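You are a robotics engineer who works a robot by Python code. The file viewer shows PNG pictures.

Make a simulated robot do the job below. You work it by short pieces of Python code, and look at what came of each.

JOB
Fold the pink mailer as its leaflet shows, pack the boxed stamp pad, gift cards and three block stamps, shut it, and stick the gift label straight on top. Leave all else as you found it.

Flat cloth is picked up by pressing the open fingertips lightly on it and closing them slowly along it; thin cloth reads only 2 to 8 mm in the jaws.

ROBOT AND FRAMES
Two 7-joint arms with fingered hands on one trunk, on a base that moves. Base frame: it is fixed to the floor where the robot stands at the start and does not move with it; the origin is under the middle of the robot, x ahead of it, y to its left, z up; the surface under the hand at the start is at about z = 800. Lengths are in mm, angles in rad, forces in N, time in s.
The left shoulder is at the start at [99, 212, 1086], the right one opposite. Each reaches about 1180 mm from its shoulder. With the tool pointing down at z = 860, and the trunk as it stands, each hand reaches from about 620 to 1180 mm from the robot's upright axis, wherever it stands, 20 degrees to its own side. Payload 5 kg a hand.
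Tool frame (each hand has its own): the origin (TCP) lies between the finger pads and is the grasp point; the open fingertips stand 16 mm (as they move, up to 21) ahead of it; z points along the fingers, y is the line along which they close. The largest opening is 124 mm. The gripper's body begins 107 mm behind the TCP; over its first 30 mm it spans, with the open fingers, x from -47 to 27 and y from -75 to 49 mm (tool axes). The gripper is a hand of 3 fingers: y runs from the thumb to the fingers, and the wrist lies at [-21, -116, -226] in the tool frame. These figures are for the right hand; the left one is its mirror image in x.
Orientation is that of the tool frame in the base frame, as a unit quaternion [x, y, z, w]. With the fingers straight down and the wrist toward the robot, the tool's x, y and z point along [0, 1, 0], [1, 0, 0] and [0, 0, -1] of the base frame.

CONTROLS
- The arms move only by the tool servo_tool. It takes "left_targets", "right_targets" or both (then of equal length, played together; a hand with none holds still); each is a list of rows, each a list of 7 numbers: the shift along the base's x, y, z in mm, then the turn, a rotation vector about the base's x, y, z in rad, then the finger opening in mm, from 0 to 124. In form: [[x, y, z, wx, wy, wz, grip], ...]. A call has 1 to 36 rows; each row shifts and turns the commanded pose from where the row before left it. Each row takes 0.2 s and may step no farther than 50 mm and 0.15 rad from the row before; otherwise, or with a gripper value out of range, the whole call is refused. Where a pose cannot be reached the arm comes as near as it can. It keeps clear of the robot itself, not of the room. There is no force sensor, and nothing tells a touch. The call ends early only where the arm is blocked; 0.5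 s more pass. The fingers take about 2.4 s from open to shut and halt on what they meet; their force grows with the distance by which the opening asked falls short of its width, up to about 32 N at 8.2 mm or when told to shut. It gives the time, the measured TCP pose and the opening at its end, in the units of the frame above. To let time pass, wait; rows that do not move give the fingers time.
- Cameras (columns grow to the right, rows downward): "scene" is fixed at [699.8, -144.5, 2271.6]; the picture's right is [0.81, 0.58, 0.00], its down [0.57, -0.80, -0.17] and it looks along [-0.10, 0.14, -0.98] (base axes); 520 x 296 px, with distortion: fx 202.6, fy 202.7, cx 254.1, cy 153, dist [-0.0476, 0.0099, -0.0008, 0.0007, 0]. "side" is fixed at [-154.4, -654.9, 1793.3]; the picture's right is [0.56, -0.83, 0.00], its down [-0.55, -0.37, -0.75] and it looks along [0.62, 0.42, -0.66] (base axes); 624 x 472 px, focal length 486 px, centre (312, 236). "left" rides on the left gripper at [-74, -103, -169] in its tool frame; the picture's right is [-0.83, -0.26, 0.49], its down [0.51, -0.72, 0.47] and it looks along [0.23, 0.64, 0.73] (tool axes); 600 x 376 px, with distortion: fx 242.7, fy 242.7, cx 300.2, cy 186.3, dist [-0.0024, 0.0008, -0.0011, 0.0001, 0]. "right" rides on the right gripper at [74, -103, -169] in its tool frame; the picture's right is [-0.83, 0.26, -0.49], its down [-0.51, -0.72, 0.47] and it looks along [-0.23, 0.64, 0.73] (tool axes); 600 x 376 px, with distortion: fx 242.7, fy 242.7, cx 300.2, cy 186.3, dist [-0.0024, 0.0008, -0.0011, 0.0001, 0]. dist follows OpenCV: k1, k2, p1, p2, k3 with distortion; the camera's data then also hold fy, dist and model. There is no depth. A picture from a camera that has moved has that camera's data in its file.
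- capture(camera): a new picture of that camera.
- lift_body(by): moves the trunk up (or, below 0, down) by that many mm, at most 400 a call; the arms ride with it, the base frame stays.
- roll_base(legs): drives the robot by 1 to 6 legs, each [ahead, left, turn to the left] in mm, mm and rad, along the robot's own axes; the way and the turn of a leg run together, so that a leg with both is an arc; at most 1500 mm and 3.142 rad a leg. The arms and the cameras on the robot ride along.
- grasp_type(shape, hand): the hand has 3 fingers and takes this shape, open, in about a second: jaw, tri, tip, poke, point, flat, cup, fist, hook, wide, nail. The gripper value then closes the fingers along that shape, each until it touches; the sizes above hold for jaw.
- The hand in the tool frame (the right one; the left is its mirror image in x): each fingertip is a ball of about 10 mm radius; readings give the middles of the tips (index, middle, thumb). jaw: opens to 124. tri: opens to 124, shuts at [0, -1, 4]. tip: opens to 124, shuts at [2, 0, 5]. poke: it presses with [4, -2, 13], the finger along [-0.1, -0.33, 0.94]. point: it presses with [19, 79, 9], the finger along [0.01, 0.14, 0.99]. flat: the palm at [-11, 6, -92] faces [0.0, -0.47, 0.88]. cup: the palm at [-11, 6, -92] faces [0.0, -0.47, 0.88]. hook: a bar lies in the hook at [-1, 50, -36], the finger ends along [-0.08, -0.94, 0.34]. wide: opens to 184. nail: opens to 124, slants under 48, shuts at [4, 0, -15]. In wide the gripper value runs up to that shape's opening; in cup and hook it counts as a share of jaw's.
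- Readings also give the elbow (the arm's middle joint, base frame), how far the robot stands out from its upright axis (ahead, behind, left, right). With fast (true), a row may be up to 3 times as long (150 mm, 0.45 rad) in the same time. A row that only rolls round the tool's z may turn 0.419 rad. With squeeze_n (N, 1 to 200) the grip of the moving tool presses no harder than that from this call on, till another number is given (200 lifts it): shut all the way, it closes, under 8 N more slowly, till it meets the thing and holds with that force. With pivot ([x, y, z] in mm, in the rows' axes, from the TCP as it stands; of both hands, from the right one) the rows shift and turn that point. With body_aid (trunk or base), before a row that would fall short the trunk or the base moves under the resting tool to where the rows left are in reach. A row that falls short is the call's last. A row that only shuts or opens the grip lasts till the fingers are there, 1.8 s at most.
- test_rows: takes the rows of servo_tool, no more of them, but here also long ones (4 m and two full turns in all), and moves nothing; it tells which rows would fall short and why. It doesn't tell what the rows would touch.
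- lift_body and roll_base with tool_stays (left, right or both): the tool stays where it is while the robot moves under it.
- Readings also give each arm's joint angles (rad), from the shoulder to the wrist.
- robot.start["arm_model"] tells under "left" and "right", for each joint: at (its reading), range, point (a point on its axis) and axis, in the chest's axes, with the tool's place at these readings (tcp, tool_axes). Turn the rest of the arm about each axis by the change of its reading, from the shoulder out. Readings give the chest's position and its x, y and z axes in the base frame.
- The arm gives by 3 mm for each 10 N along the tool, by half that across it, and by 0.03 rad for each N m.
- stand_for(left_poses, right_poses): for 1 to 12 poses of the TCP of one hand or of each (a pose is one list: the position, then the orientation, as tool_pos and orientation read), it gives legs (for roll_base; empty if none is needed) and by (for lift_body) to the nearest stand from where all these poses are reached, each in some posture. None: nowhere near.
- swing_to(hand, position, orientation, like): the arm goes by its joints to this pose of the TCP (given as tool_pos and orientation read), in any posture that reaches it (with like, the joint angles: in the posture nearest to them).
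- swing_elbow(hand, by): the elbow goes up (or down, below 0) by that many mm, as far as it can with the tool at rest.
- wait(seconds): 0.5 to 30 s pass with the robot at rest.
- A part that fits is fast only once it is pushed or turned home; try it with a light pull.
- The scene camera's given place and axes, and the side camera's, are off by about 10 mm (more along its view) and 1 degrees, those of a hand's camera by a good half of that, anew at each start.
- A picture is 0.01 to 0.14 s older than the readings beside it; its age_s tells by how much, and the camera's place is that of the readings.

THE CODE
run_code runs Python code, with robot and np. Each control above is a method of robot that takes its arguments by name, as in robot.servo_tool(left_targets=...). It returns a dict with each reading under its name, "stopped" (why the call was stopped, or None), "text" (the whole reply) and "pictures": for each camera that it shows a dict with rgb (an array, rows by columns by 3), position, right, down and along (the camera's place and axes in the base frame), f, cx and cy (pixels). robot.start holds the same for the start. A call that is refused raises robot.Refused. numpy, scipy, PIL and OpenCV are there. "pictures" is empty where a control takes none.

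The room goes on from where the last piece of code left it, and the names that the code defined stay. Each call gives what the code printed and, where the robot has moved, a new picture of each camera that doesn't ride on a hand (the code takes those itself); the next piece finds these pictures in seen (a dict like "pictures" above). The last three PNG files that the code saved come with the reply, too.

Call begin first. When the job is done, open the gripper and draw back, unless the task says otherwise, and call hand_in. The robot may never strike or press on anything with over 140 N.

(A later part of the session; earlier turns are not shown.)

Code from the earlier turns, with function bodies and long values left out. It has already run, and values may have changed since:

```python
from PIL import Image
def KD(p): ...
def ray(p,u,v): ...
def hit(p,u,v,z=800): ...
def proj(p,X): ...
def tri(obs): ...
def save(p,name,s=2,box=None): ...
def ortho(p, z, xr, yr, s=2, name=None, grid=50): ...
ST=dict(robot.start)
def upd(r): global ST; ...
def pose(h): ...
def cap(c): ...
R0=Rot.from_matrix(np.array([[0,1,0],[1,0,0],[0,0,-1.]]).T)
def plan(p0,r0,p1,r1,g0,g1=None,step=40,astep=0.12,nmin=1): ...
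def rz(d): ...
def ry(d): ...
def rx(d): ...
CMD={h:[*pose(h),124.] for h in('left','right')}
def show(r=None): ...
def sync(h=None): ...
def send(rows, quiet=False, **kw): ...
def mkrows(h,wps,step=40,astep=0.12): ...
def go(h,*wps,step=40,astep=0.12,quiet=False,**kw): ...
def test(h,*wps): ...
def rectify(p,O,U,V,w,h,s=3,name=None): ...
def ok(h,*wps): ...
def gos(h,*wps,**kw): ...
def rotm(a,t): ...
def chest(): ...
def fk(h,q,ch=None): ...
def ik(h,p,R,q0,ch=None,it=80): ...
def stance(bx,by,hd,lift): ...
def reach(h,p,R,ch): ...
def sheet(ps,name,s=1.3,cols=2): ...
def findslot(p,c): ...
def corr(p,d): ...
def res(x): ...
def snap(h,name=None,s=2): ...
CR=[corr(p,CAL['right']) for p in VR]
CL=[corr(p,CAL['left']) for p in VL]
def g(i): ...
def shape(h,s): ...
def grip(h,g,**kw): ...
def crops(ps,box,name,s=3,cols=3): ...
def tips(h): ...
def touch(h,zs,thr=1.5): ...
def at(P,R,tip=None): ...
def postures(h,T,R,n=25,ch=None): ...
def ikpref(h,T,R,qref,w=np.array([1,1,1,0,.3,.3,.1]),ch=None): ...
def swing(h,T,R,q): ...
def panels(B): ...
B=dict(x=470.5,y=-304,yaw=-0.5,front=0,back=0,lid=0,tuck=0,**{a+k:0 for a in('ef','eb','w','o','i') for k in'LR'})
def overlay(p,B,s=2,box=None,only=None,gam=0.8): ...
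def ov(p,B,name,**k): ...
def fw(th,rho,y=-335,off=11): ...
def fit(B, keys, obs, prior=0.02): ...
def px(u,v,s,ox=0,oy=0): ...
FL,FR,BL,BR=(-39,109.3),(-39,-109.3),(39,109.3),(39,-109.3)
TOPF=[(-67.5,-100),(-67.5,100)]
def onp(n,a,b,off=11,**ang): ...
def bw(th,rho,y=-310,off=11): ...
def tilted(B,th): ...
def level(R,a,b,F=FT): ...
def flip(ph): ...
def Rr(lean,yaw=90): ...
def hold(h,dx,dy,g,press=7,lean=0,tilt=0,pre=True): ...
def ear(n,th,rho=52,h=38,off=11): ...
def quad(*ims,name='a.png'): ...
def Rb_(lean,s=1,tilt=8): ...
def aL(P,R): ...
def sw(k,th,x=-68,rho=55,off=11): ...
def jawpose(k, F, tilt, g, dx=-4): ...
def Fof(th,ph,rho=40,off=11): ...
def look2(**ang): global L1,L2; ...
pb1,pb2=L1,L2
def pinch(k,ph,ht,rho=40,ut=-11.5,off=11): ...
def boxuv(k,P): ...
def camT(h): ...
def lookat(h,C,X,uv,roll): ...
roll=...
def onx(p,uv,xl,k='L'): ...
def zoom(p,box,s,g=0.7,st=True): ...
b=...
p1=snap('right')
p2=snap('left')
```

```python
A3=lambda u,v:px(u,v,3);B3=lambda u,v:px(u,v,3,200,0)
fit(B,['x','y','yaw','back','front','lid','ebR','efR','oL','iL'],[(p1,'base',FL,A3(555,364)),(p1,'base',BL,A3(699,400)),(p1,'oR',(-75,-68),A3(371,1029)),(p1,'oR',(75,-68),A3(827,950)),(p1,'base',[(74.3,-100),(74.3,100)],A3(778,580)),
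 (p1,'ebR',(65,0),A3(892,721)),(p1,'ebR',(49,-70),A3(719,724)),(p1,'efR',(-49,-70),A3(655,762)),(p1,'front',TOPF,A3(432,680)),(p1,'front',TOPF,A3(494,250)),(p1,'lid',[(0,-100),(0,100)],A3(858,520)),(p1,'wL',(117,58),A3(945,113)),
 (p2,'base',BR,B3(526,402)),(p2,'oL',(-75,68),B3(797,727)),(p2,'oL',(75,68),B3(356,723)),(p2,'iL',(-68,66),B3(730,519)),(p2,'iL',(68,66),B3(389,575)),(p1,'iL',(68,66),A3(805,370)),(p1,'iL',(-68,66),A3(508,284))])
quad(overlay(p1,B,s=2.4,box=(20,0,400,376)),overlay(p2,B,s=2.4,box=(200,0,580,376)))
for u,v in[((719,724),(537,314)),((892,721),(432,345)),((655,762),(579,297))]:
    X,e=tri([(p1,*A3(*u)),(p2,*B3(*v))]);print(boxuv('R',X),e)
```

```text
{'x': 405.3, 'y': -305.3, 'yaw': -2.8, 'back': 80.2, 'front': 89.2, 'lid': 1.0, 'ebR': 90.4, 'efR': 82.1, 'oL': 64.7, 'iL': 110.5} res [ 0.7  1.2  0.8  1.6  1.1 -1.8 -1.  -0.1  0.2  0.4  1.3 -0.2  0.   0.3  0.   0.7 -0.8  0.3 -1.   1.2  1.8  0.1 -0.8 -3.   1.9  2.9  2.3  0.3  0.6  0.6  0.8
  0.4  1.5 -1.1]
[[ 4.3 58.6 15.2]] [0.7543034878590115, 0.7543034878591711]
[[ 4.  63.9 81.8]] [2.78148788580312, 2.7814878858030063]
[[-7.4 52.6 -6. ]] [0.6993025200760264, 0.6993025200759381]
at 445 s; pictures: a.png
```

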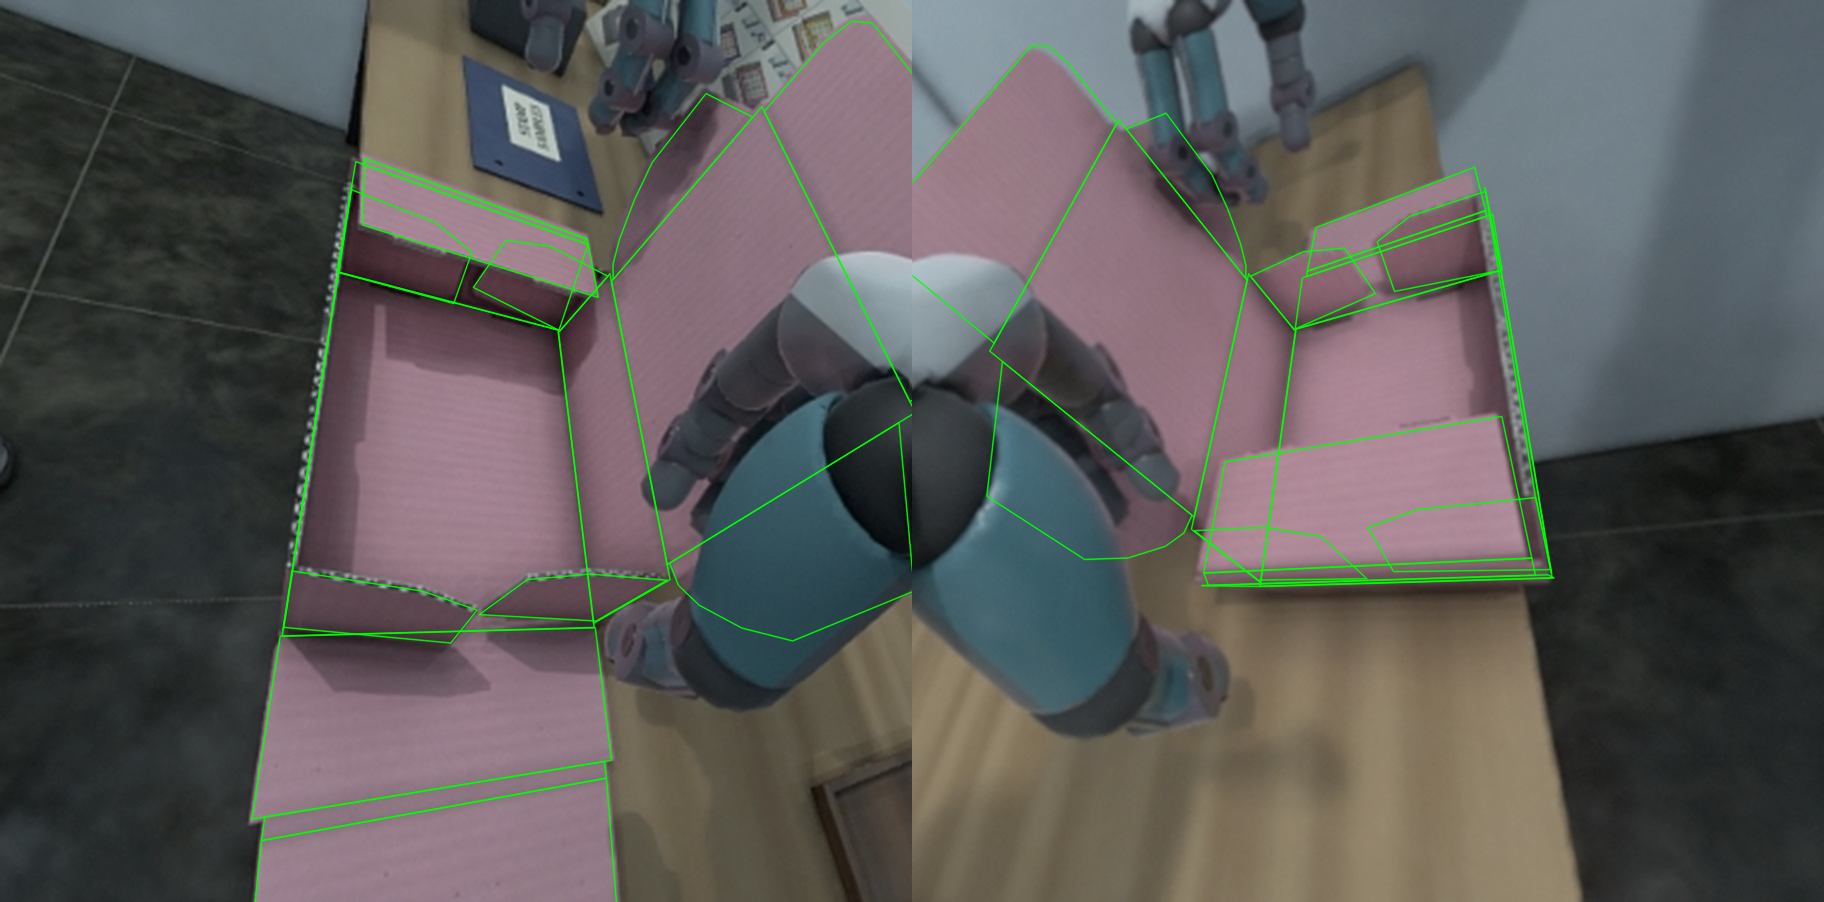

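```python
def earpinch(k,back,up=0,g=34):
    s=1 if k=='L' else -1
    P=onp('eb'+k,40,s*40,0,back=back,**{'eb'+k:90})
    R=rz(B['yaw'])*ry(-8-(back-80))*rz(-90*s)*R0
    return (P-R.apply([0,0,4+up]),R,g)
gos('left',([430,-100,940],rz(-80)*ry(-25)*R0),quiet=True)
gos('right',earpinch('R',80,70),quiet=True);gos('right',earpinch('R',80),step=12)
grip('right',0)
a=overlay(snap('right'),B,s=1.5,only=['base','back','ebR','ebL'])
gos('right',*[earpinch('R',t,0,0) for t in(84,88,92)],step=3,astep=0.04)
c=CMD['right'][0];go('right',(c+[0,0,-3],));print(ST['right_fingertips'])
B['back']=91;p1=snap('right');p2=snap('left')
quad(a,overlay(p1,B,s=1.5,only=['base','back','ebR','ebL','lid']),overlay(p2,B,s=1.5,only=['base','back','ebR','lid','oL']))
```

```text
left [429.5 -98.9 940.1] cmd-err [-0.5  1.1  0.1] ang 0.004 gap 55.4 elb [347.0, 473.9, 1326.3]
right [ 439.1 -419.7  853. ] cmd-err [-1.9  0.   0.7] ang 0.003 gap 33.3 elb [37.7, -682.4, 1248.5]
gap 0.2 [[8.1, 4.0, 3.4], [-15.7, 6.9, 3.5], [1.4, -11.5, 3.2]]
left [429.2 -98.9 940.3] cmd-err [-0.8  1.1  0.3] ang 0.004 gap 55.4 elb [346.6, 472.5, 1323.7]
right [ 430.6 -419.8  844.4] cmd-err [-0.7 -0.5  0.1] ang 0.003 gap 0.1 elb [-22.3, -687.5, 1203.1]
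left [429.  -98.7 940.5] cmd-err [-1.   1.3  0.5] ang 0.004 gap 55.4 elb [348.2, 477.9, 1327.1]
right [ 430.6 -419.5  844.1] cmd-err [-0.7 -0.2  2.8] ang 0.006 gap 0.1 elb [-18.4, -689.6, 1203.2]
[[9.5, 5.3, 3.6], [-16.9, 6.3, 3.4], [0.9, -12.3, 3.5]]
at 454 s; pictures: scene, side, a.png
```

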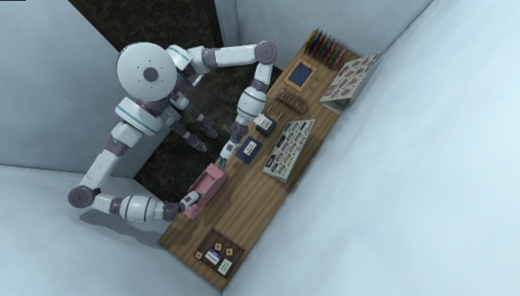

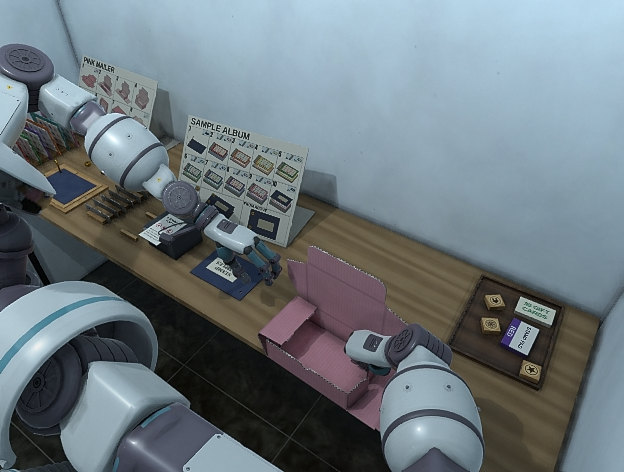

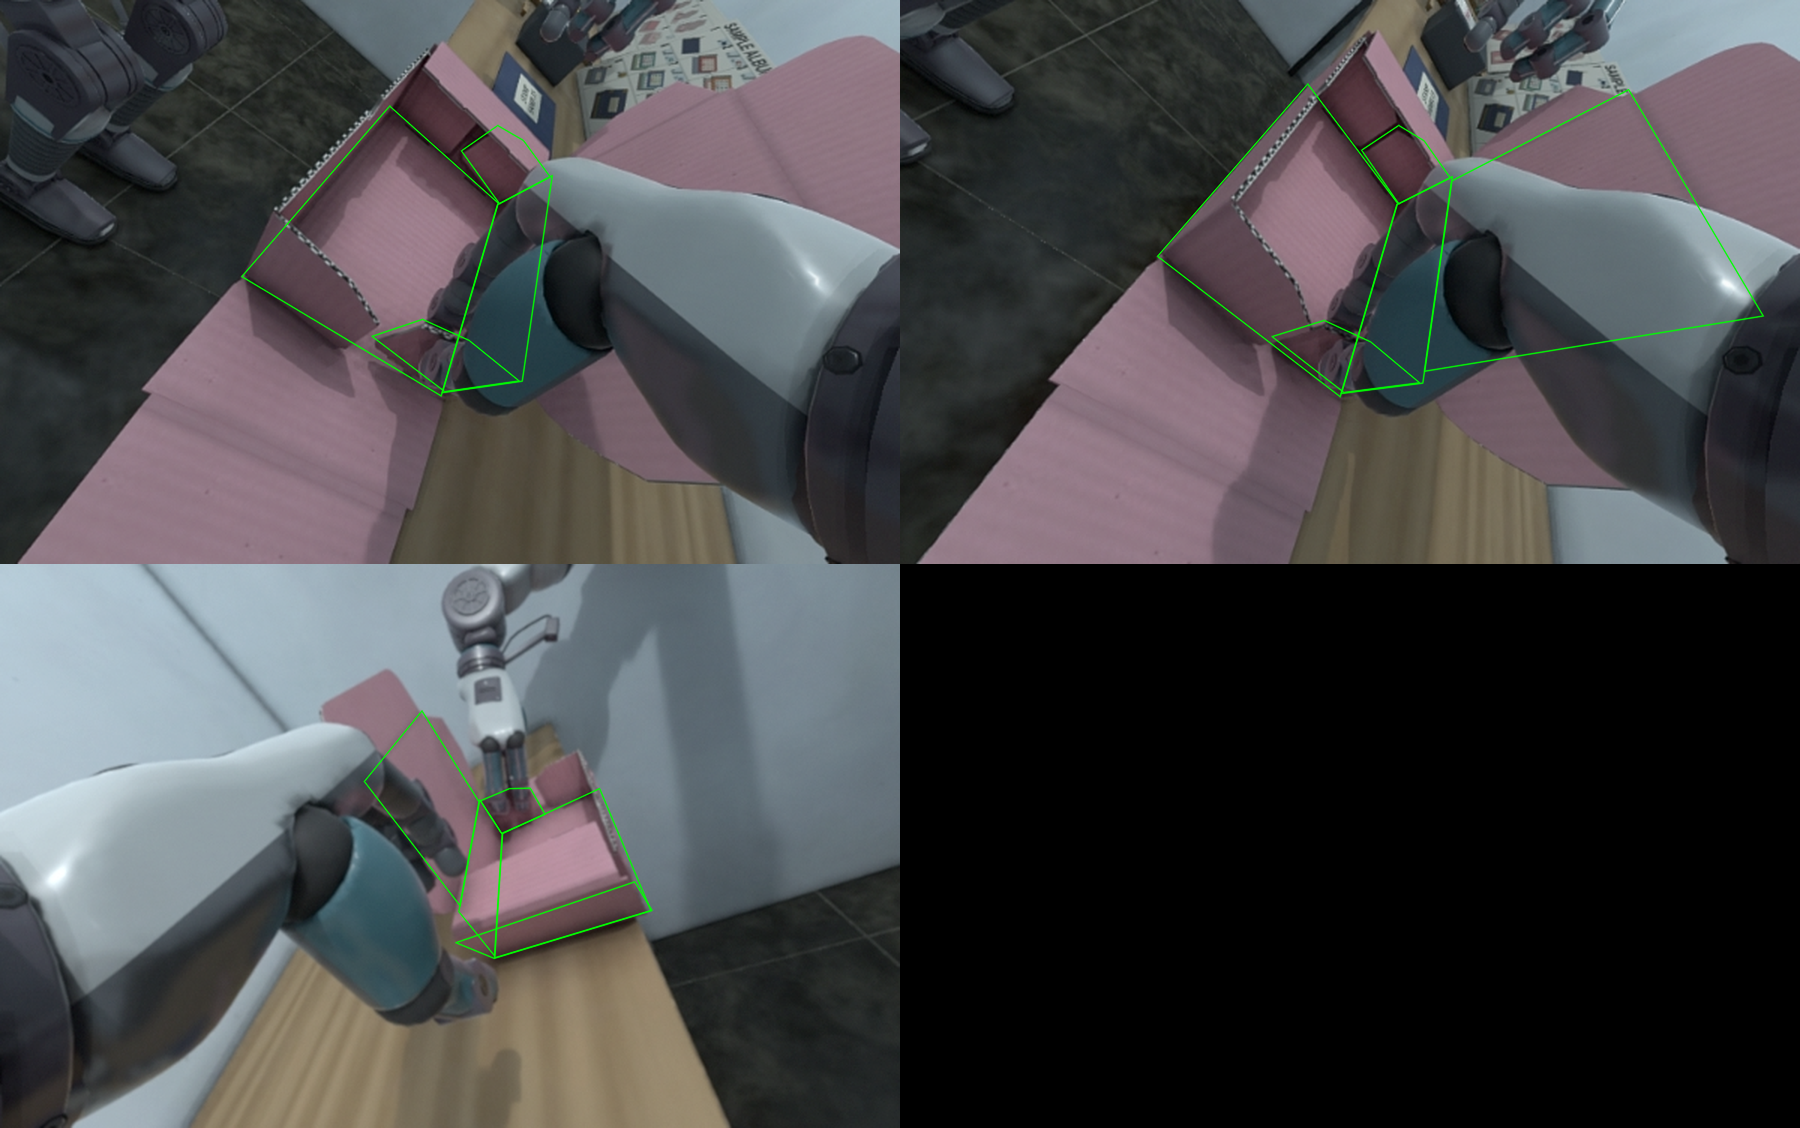

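```python
sh=rz(B['yaw']).apply([0,1,0])
p0=pinch('L',106,46,48,-8,20)
gos('left',(p0[0]+sh*40+[0,0,45],p0[1],p0[2]),(p0[0]+sh*36+[0,0,8],p0[1],p0[2]),step=20,quiet=True)
go('left',p0,step=4,quiet=True)
okk=roll('left','L',[(115,45,48,-8,11),(128,44,47,-8,11),(140,42,45,-8,11),(150,40,44,-8,11),(160,37,43,-8,11)])
a,b=look2(oL=90,iL=160)
quad(a,b)
```

```text
Traceback (most recent call last):
  File "code80", line 6, in <module>
    okk=roll('left','L',[(115,45,48,-8,11),(128,44,47,-8,11),(140,42,45,-8,11),(150,40,44,-8,11),(160,37,43,-8,11)])
TypeError: 'int' object is not callable
at 459 s; pictures: scene, side
```

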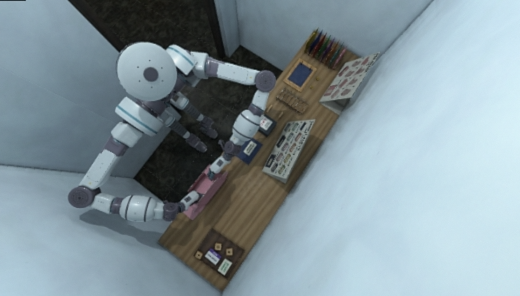

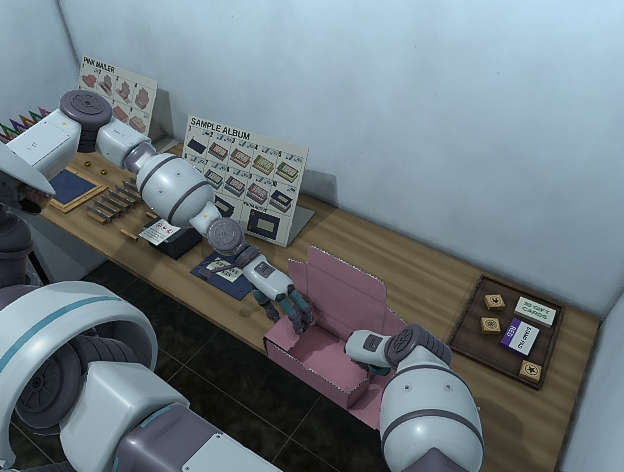

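```python
def rollin(h,k,steps,lim=5):
    for ph,ht,rho,ut,off in steps:
        go(h,pinch(k,ph,ht,rho,ut,off),step=4,astep=0.05,quiet=True)
        upd(robot.wait(seconds=0.5))
        e=pose(h)[0]-CMD[h][0];t=boxuv(k,tips(h))
        print(ph,'err',e,'gap',ST[h+'_finger_gap'],'/%.0f'%CMD[h][2],'F',t[:2,:2].mean(0),'want',Fof(90,ph,rho,off),'T',t[2,:2])
        if e[2]>lim: print('resist');return False
    return True
okk=rollin('left','L',[(115,45,48,-8,11),(128,44,47,-8,11),(140,42,45,-8,11),(150,40,44,-8,11),(160,37,43,-8,11)])
a,b=look2(oL=90,iL=160)
quad(a,b)
```

```text
115 err [0.7 2.5 1.7] gap 37.0 /45 F [48.5 62. ] want [54.5 61.7] T [-8.2 48.9]
128 err [0.3 1.2 0.7] gap 38.7 /39 F [48.9 51.5] want [50.5 51. ] T [-9.2 45.5]
140 err [1.2 2.  1.5] gap 31.5 /32 F [41.3 45.1] want [44.4 43.2] T [-7. 45.]
150 err [-0.2  2.5  1.3] gap 22.2 /27 F [34.  38.4] want [38.8 37.3] T [-6.8 42.4]
160 err [-0.5  2.9  1.2] gap 22.2 /21 F [29.4 33.5] want [32.4 32.7] T [-11.6  38.8]
at 467 s; pictures: scene, side, a.png
```

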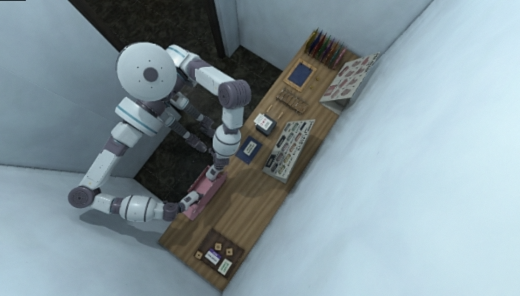

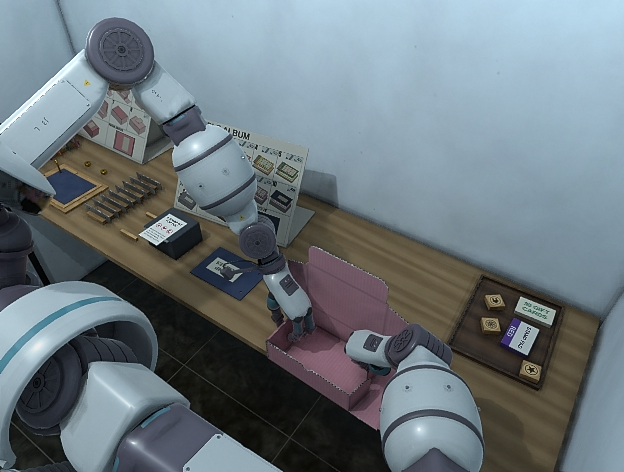

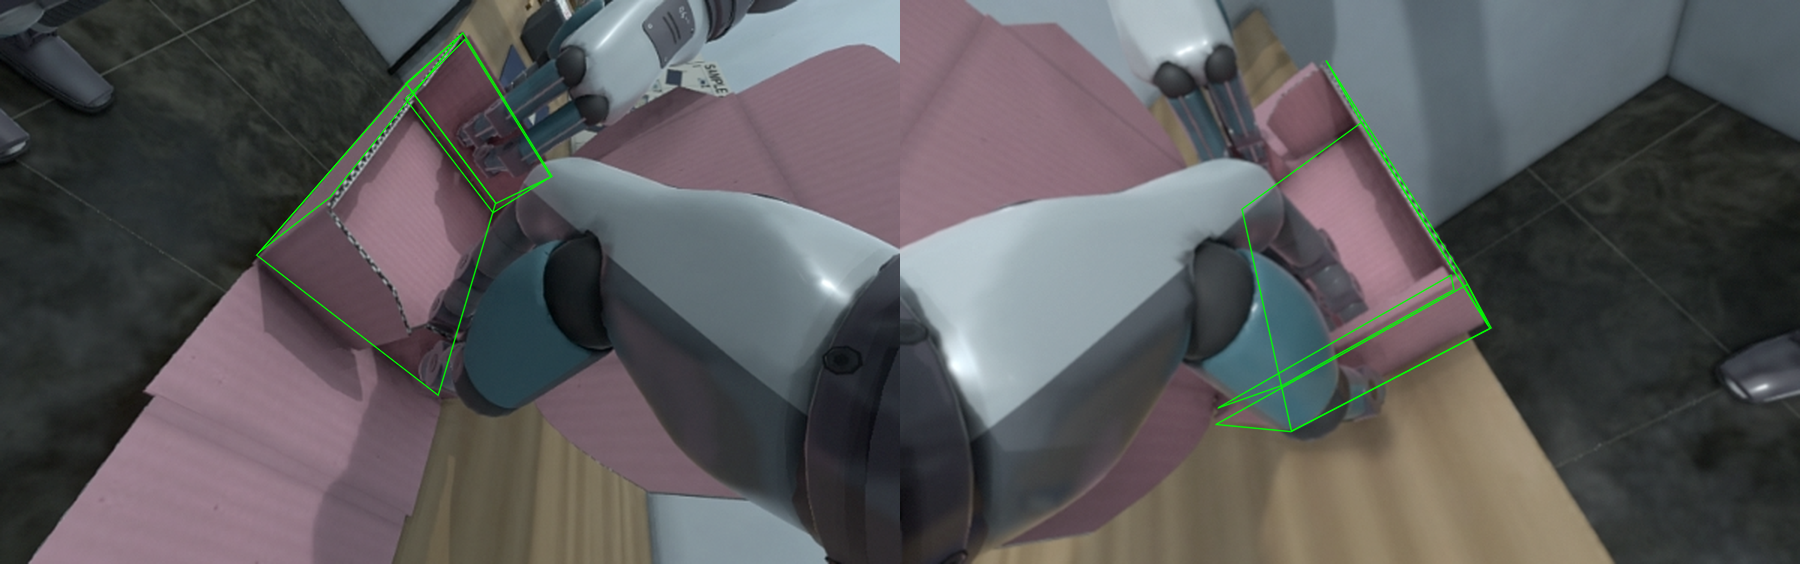

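```python
okk=rollin('left','L',[(170,32,43,-8,11),(178,29,42,-8,11)],lim=8)
grip('left',0);upd(robot.wait(seconds=1));print(ST['left_finger_gap'],boxuv('L',tips('left')));show()
p1=snap('right');a=zoom(p1,(250,0,400,150),6)
grip('left',30);upd(robot.wait(seconds=1))
p1=snap('right');b=zoom(p1,(250,0,400,150),6)
quad(a,b)
```

```text
170 err [0.8 2.4 1.2] gap 14.3 /14 F [20.9 30.5] want [25.8 28.2] T [-5.  35.5]
178 err [0.3 0.  3.4] gap 11.5 /8 F [19.8 30.8] want [20.  26.5] T [-3.9 35.5]
gap 10.5 [[-10.3, 13.9, 3.7], [14.6, 14.3, 3.6], [-1.2, -10.5, 1.2]]
10.6 [[ 20.   31.1 -10.7]
 [ 20.3  31.4  11.4]
 [ -4.   36.   -3.4]]
left [ 407.4 -196.2  838.1] cmd-err [ 0.7 -0.1  3.8] ang 0.008 gap 10.6 elb [388.5, 160.5, 1427.5]
right [ 431.1 -419.9  845.5] cmd-err [-0.2 -0.6  4.2] ang 0.006 gap 0.1 elb [-25.4, -690.8, 1205.0]
gap 34.1 [[-8.7, 27.9, 4.0], [15.5, 28.2, 4.8], [0.0, -25.6, 3.2]]
at 474 s; pictures: scene, side, a.png
```

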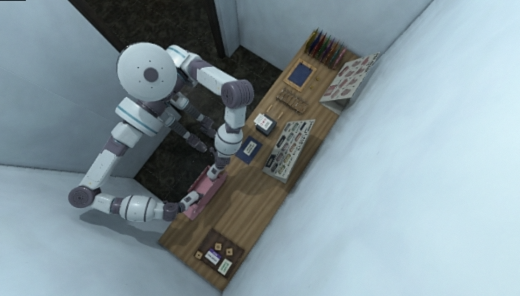

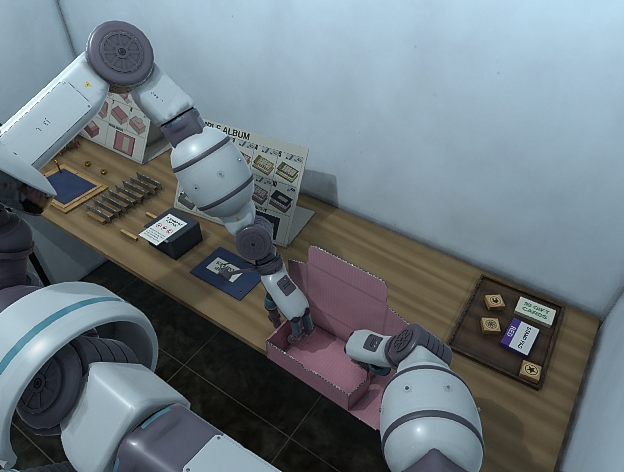

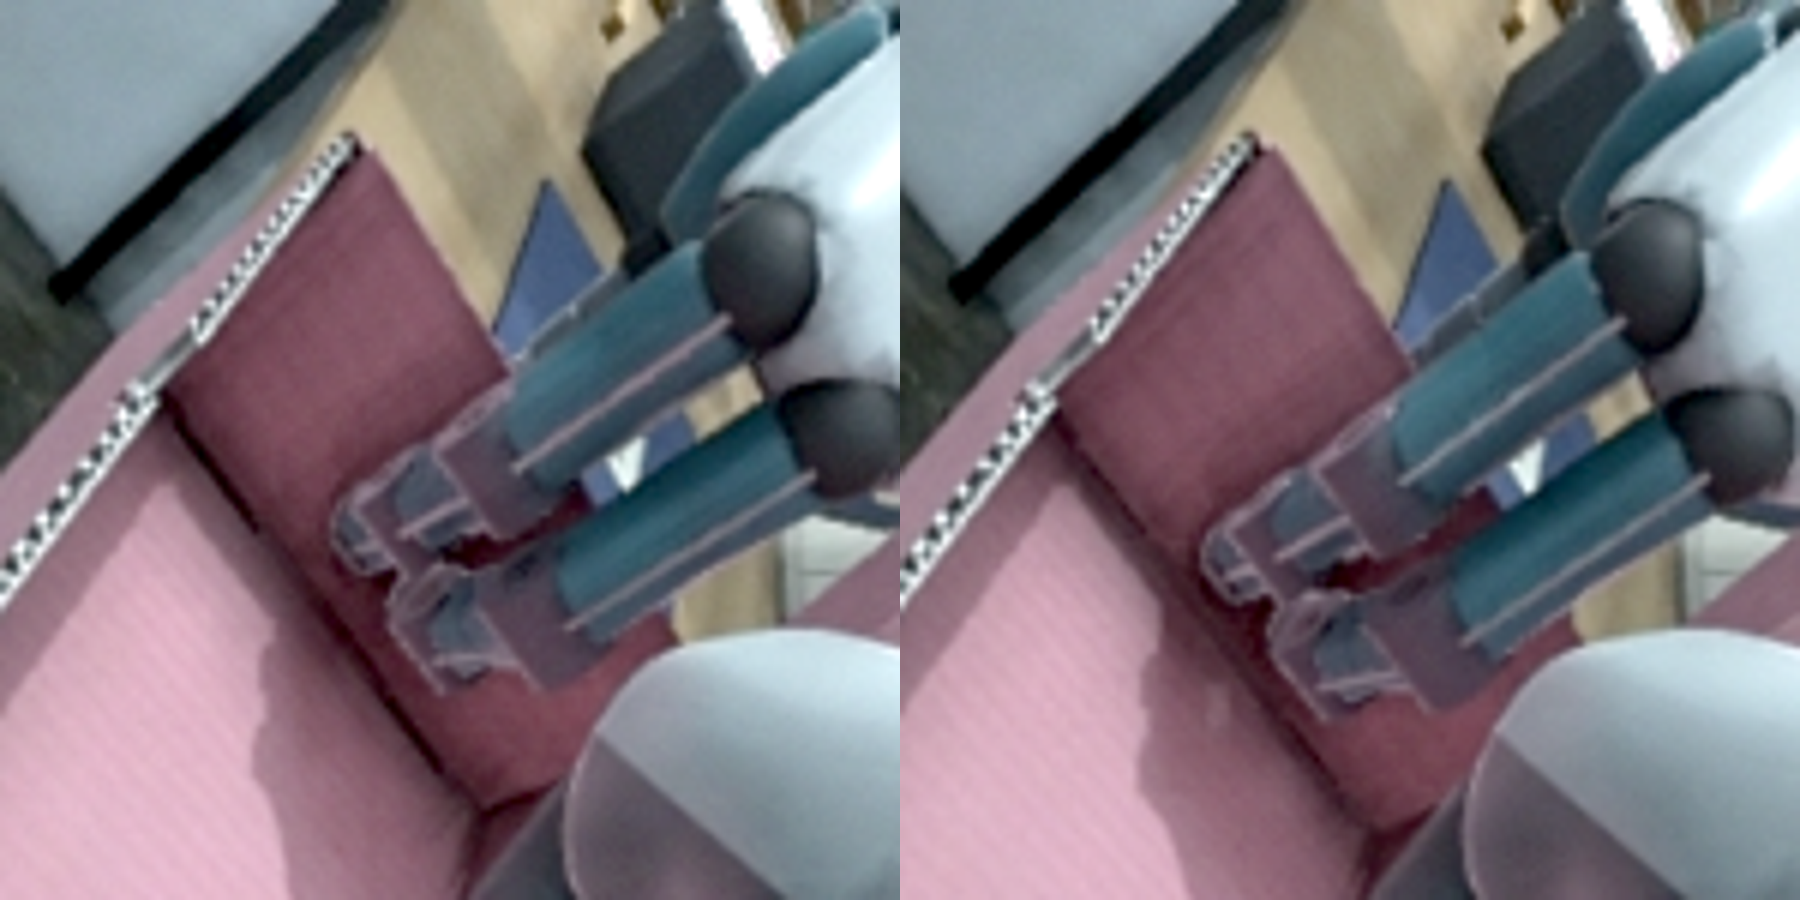

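```python
c,r,g=CMD['left']
gos('left',(c+[0,0,10],None,60),(c+[0,0,75],),([450,-130,950],rz(-65)*ry(-10)*R0,55),step=15,quiet=True)
p1=snap('right');a=zoom(p1,(250,0,400,150),6)
grip('right',34)
gos('right',earpinch('R',88,5),earpinch('R',84,70),([440,-440,935],rz(60)*ry(-5)*R0,40),step=15,quiet=True)
p1=snap('right');p2=snap('left');B['back']=85;B['iL']=180;B['oL']=90
Image.fromarray(overlay(p1,None,s=3,box=(0,0,400,376))).save('a.png');Image.fromarray(overlay(p2,None,s=3,box=(200,0,600,376))).save('b.png');quad(a,zoom(p1,(150,50,300,200),6),name='c.png')
```

```text
gap 32.0 [[9.3, 27.6, 4.3], [-15.4, 25.9, 4.3], [-0.1, -27.7, 3.6]]
at 482 s; pictures: scene, side, a.png, b.png, c.png
```

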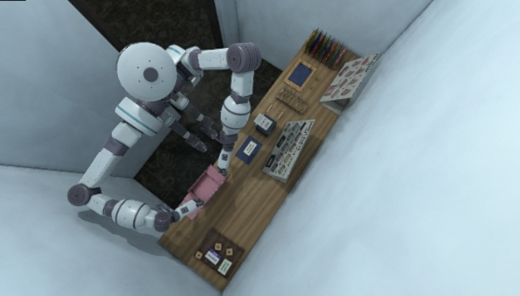

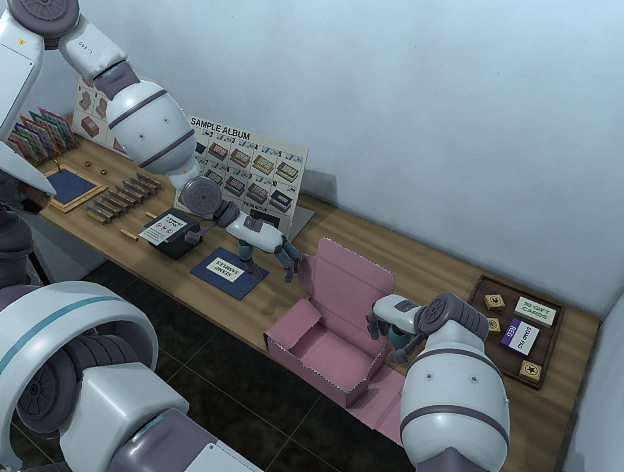

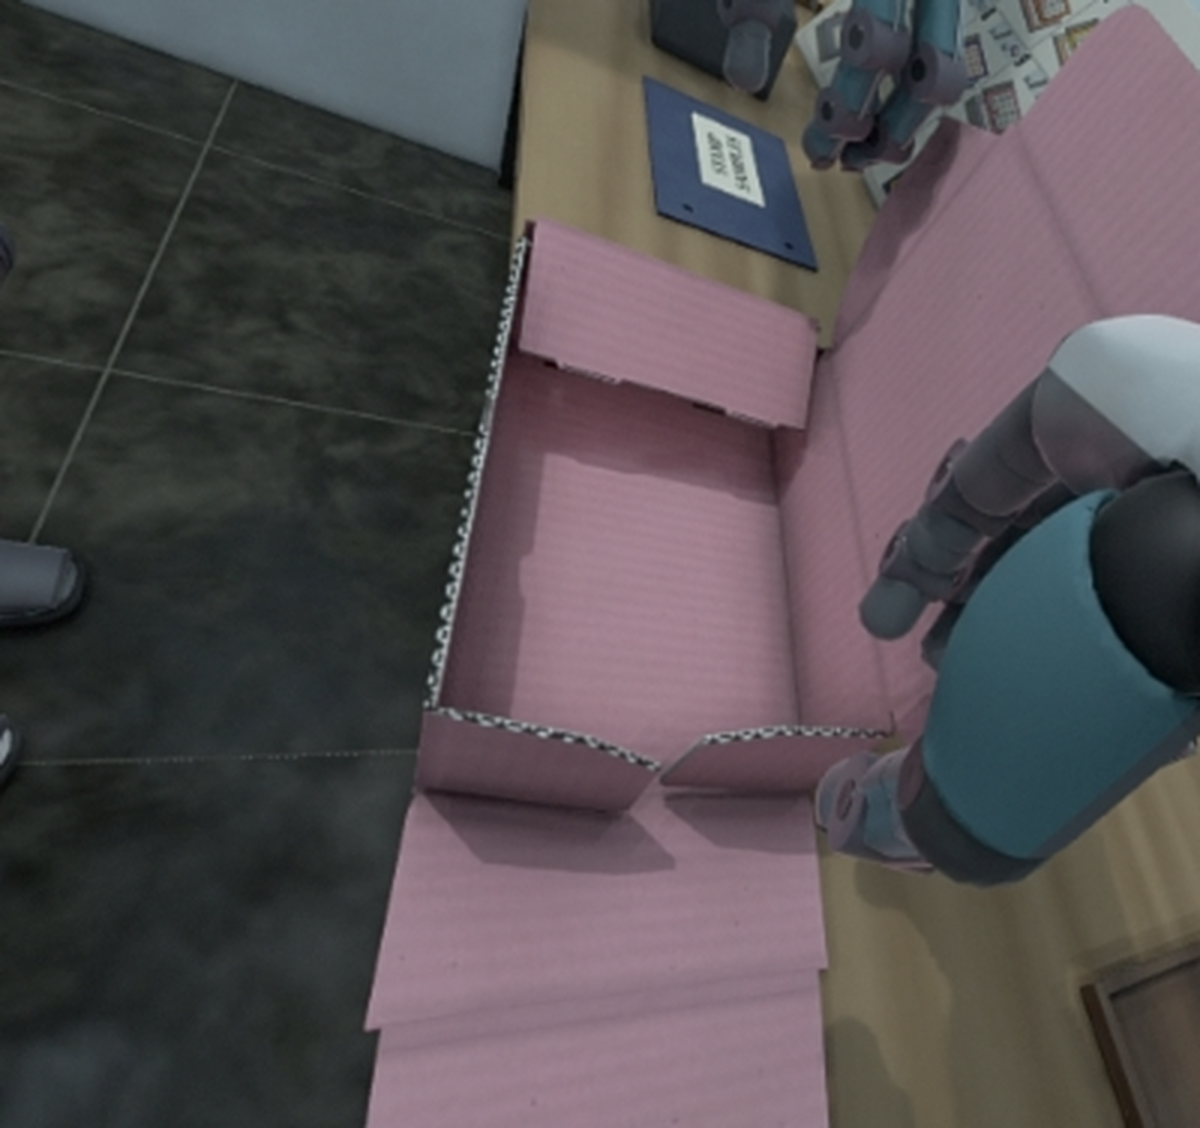

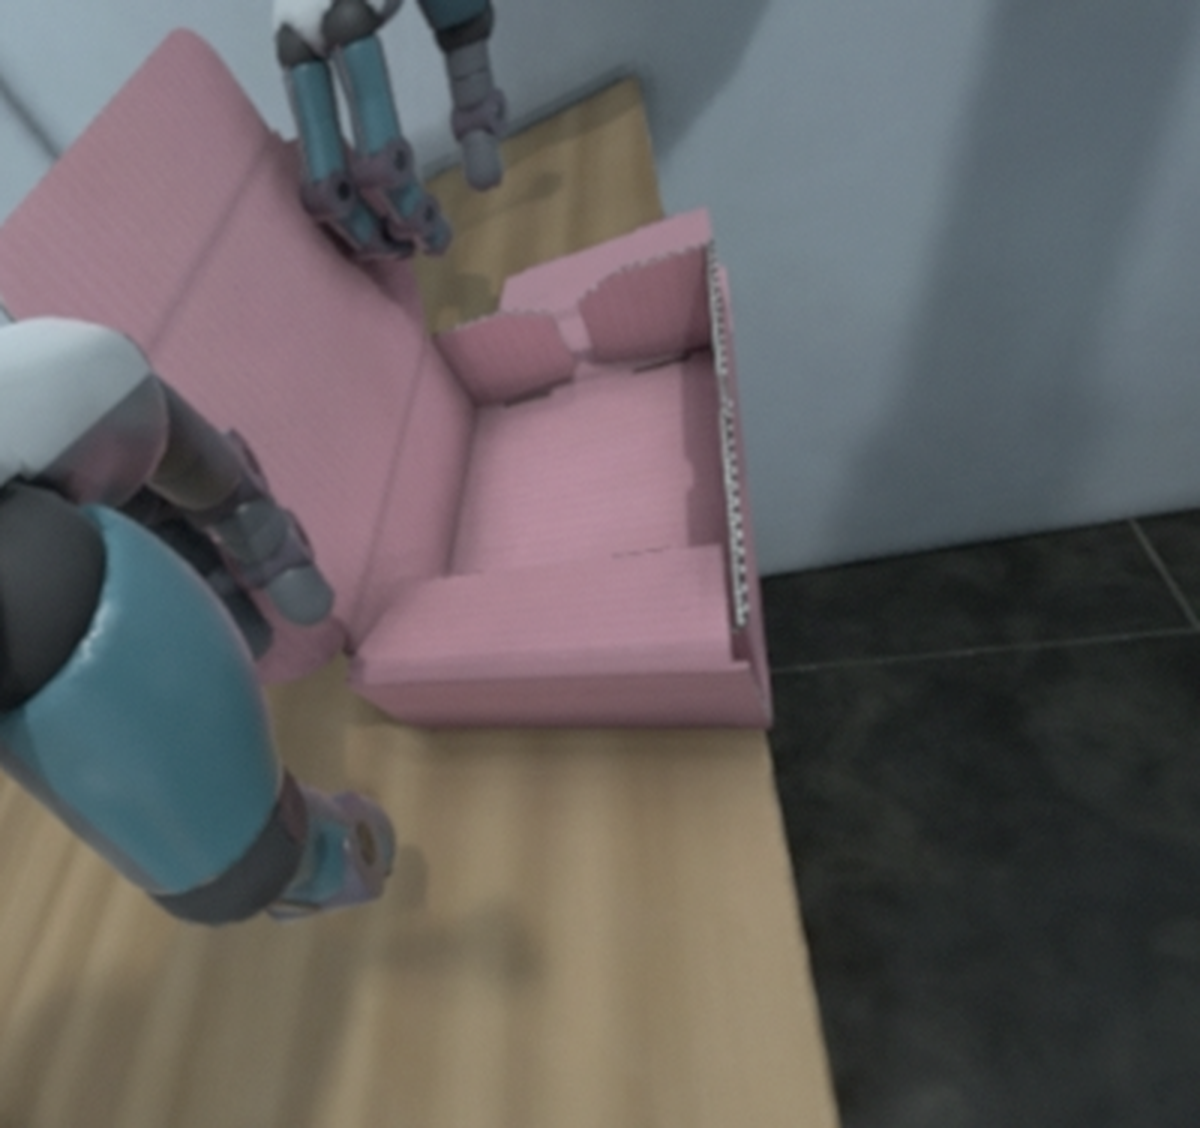

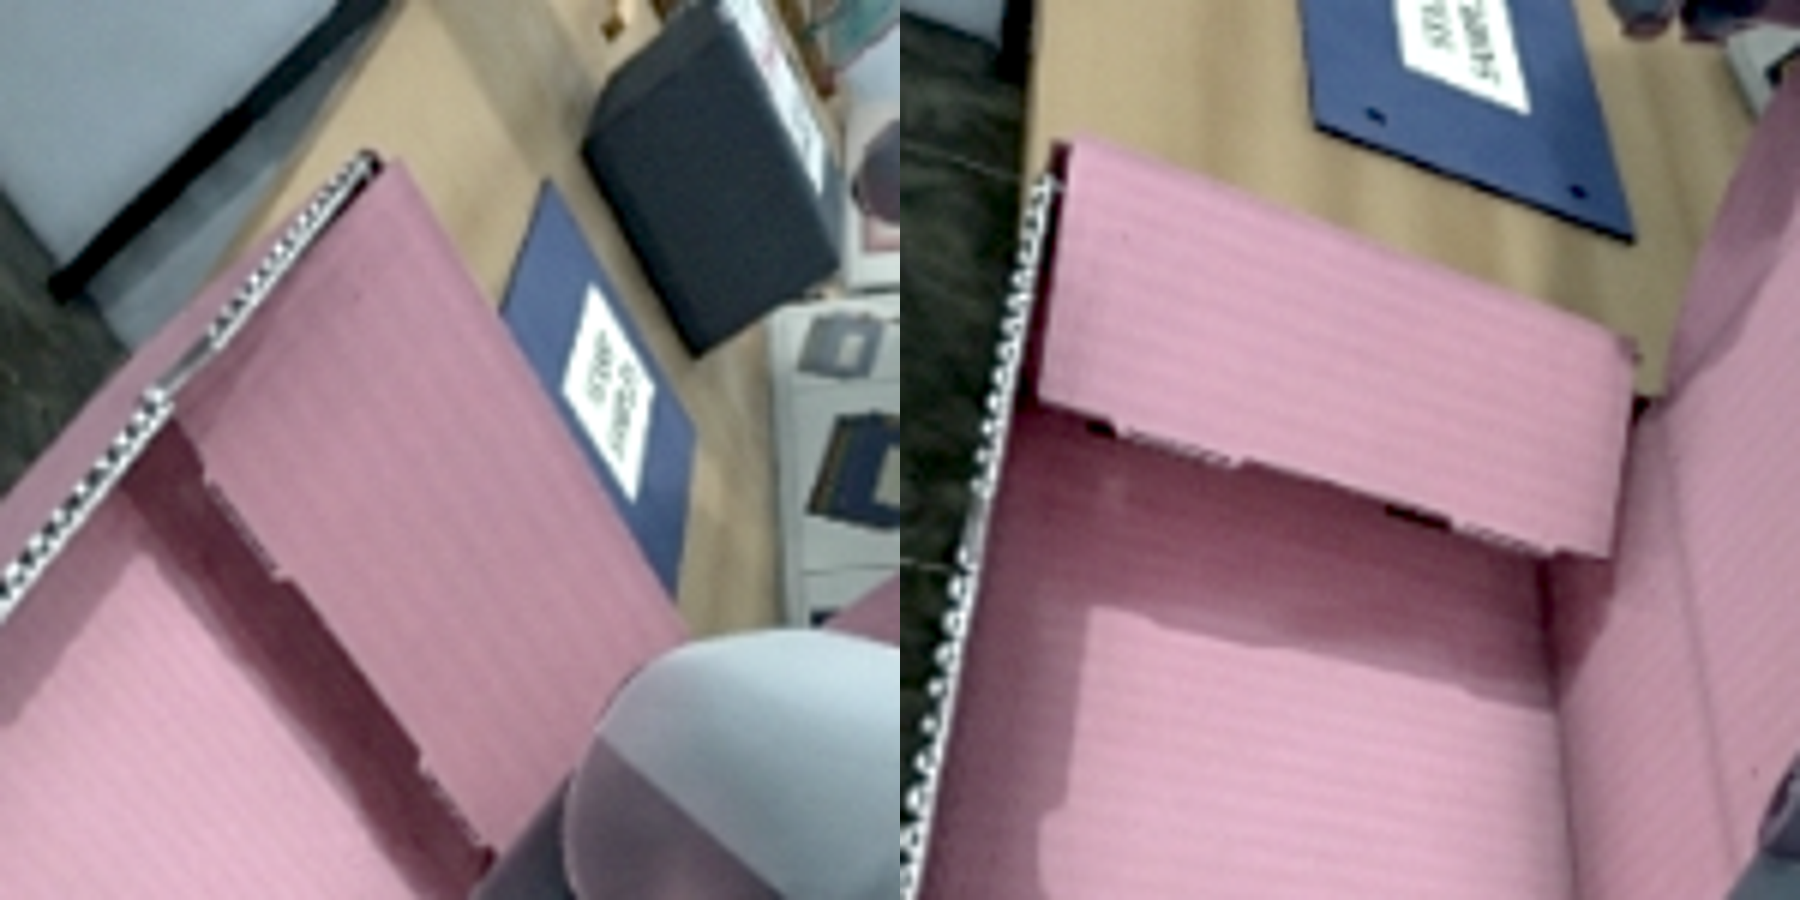

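```python
B['iL']=140;B['oL']=80
fit(B,['x','y','yaw','back','front','lid','ebR','efR','oL','iL'],[(p1,'oR',(-75,-68),A3(365,1029)),(p1,'oR',(75,-68),A3(828,969)),(p1,'base',[(74.3,-100),(74.3,100)],A3(787,580)),(p1,'base',[(74.3,-100),(74.3,100)],A3(798,710)),
 (p1,'ebR',(65,0),A3(890,733)),(p1,'ebR',(49,-70),A3(707,740)),(p1,'efR',(-49,-70),A3(659,768)),(p1,'front',TOPF,A3(438,680)),(p1,'front',TOPF,A3(522,250)),(p1,'lid',[(0,-100),(0,100)],A3(857,520)),(p1,'wL',(117,58),A3(944,117)),
 (p2,'base',BR,B3(528,398)),(p2,'oL',(-75,68),B3(748,664)),(p2,'oL',(75,68),B3(351,682)),(p2,'oL',(-75,0),B3(772,724)),(p2,'iL',(-68,66),B3(722,544)),(p1,'iL',(68,66),A3(804,430)),(p1,'iL',(-68,66),A3(519,347))])
quad(overlay(p1,B,s=2.4,box=(20,0,400,376)),overlay(p2,B,s=2.4,box=(200,0,580,376)))
# flat-blank close views from before: slot and tab
Bo=dict(B,x=489.5,y=-305.5,yaw=-0.3)
a=ortho(CR[2],802.8,(420,480),(-210,-170),14,None,5);b=ortho(CL[1],802.8,(420,480),(-210,-170),14,None,5);c=ortho(CR[2],802.8,(420,480),(-70,-30),14,None,5)
Image.fromarray(np.hstack([a,b,c])).save('b.png')
```

```text
{'x': 410.0, 'y': -308.6, 'yaw': -4.8, 'back': 84.2, 'front': 90.6, 'lid': -0.1, 'ebR': 88.8, 'efR': 82.5, 'oL': 77.1, 'iL': 125.0} res [ 0.3 -1.1 -1.3 -1.3  0.3 -0.2  0.1  0.7 -0.3  0.   0.1  0.  -0.1  0.2 -0.4  0.2 -0.3 -0.1 -1.1  0.1  1.  -1.8  0.3 -0.2 -2.2 -0.1 -1.1 -1.   0.2 -0.7  1.3]
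at 482 s; pictures: a.png, b.png
```

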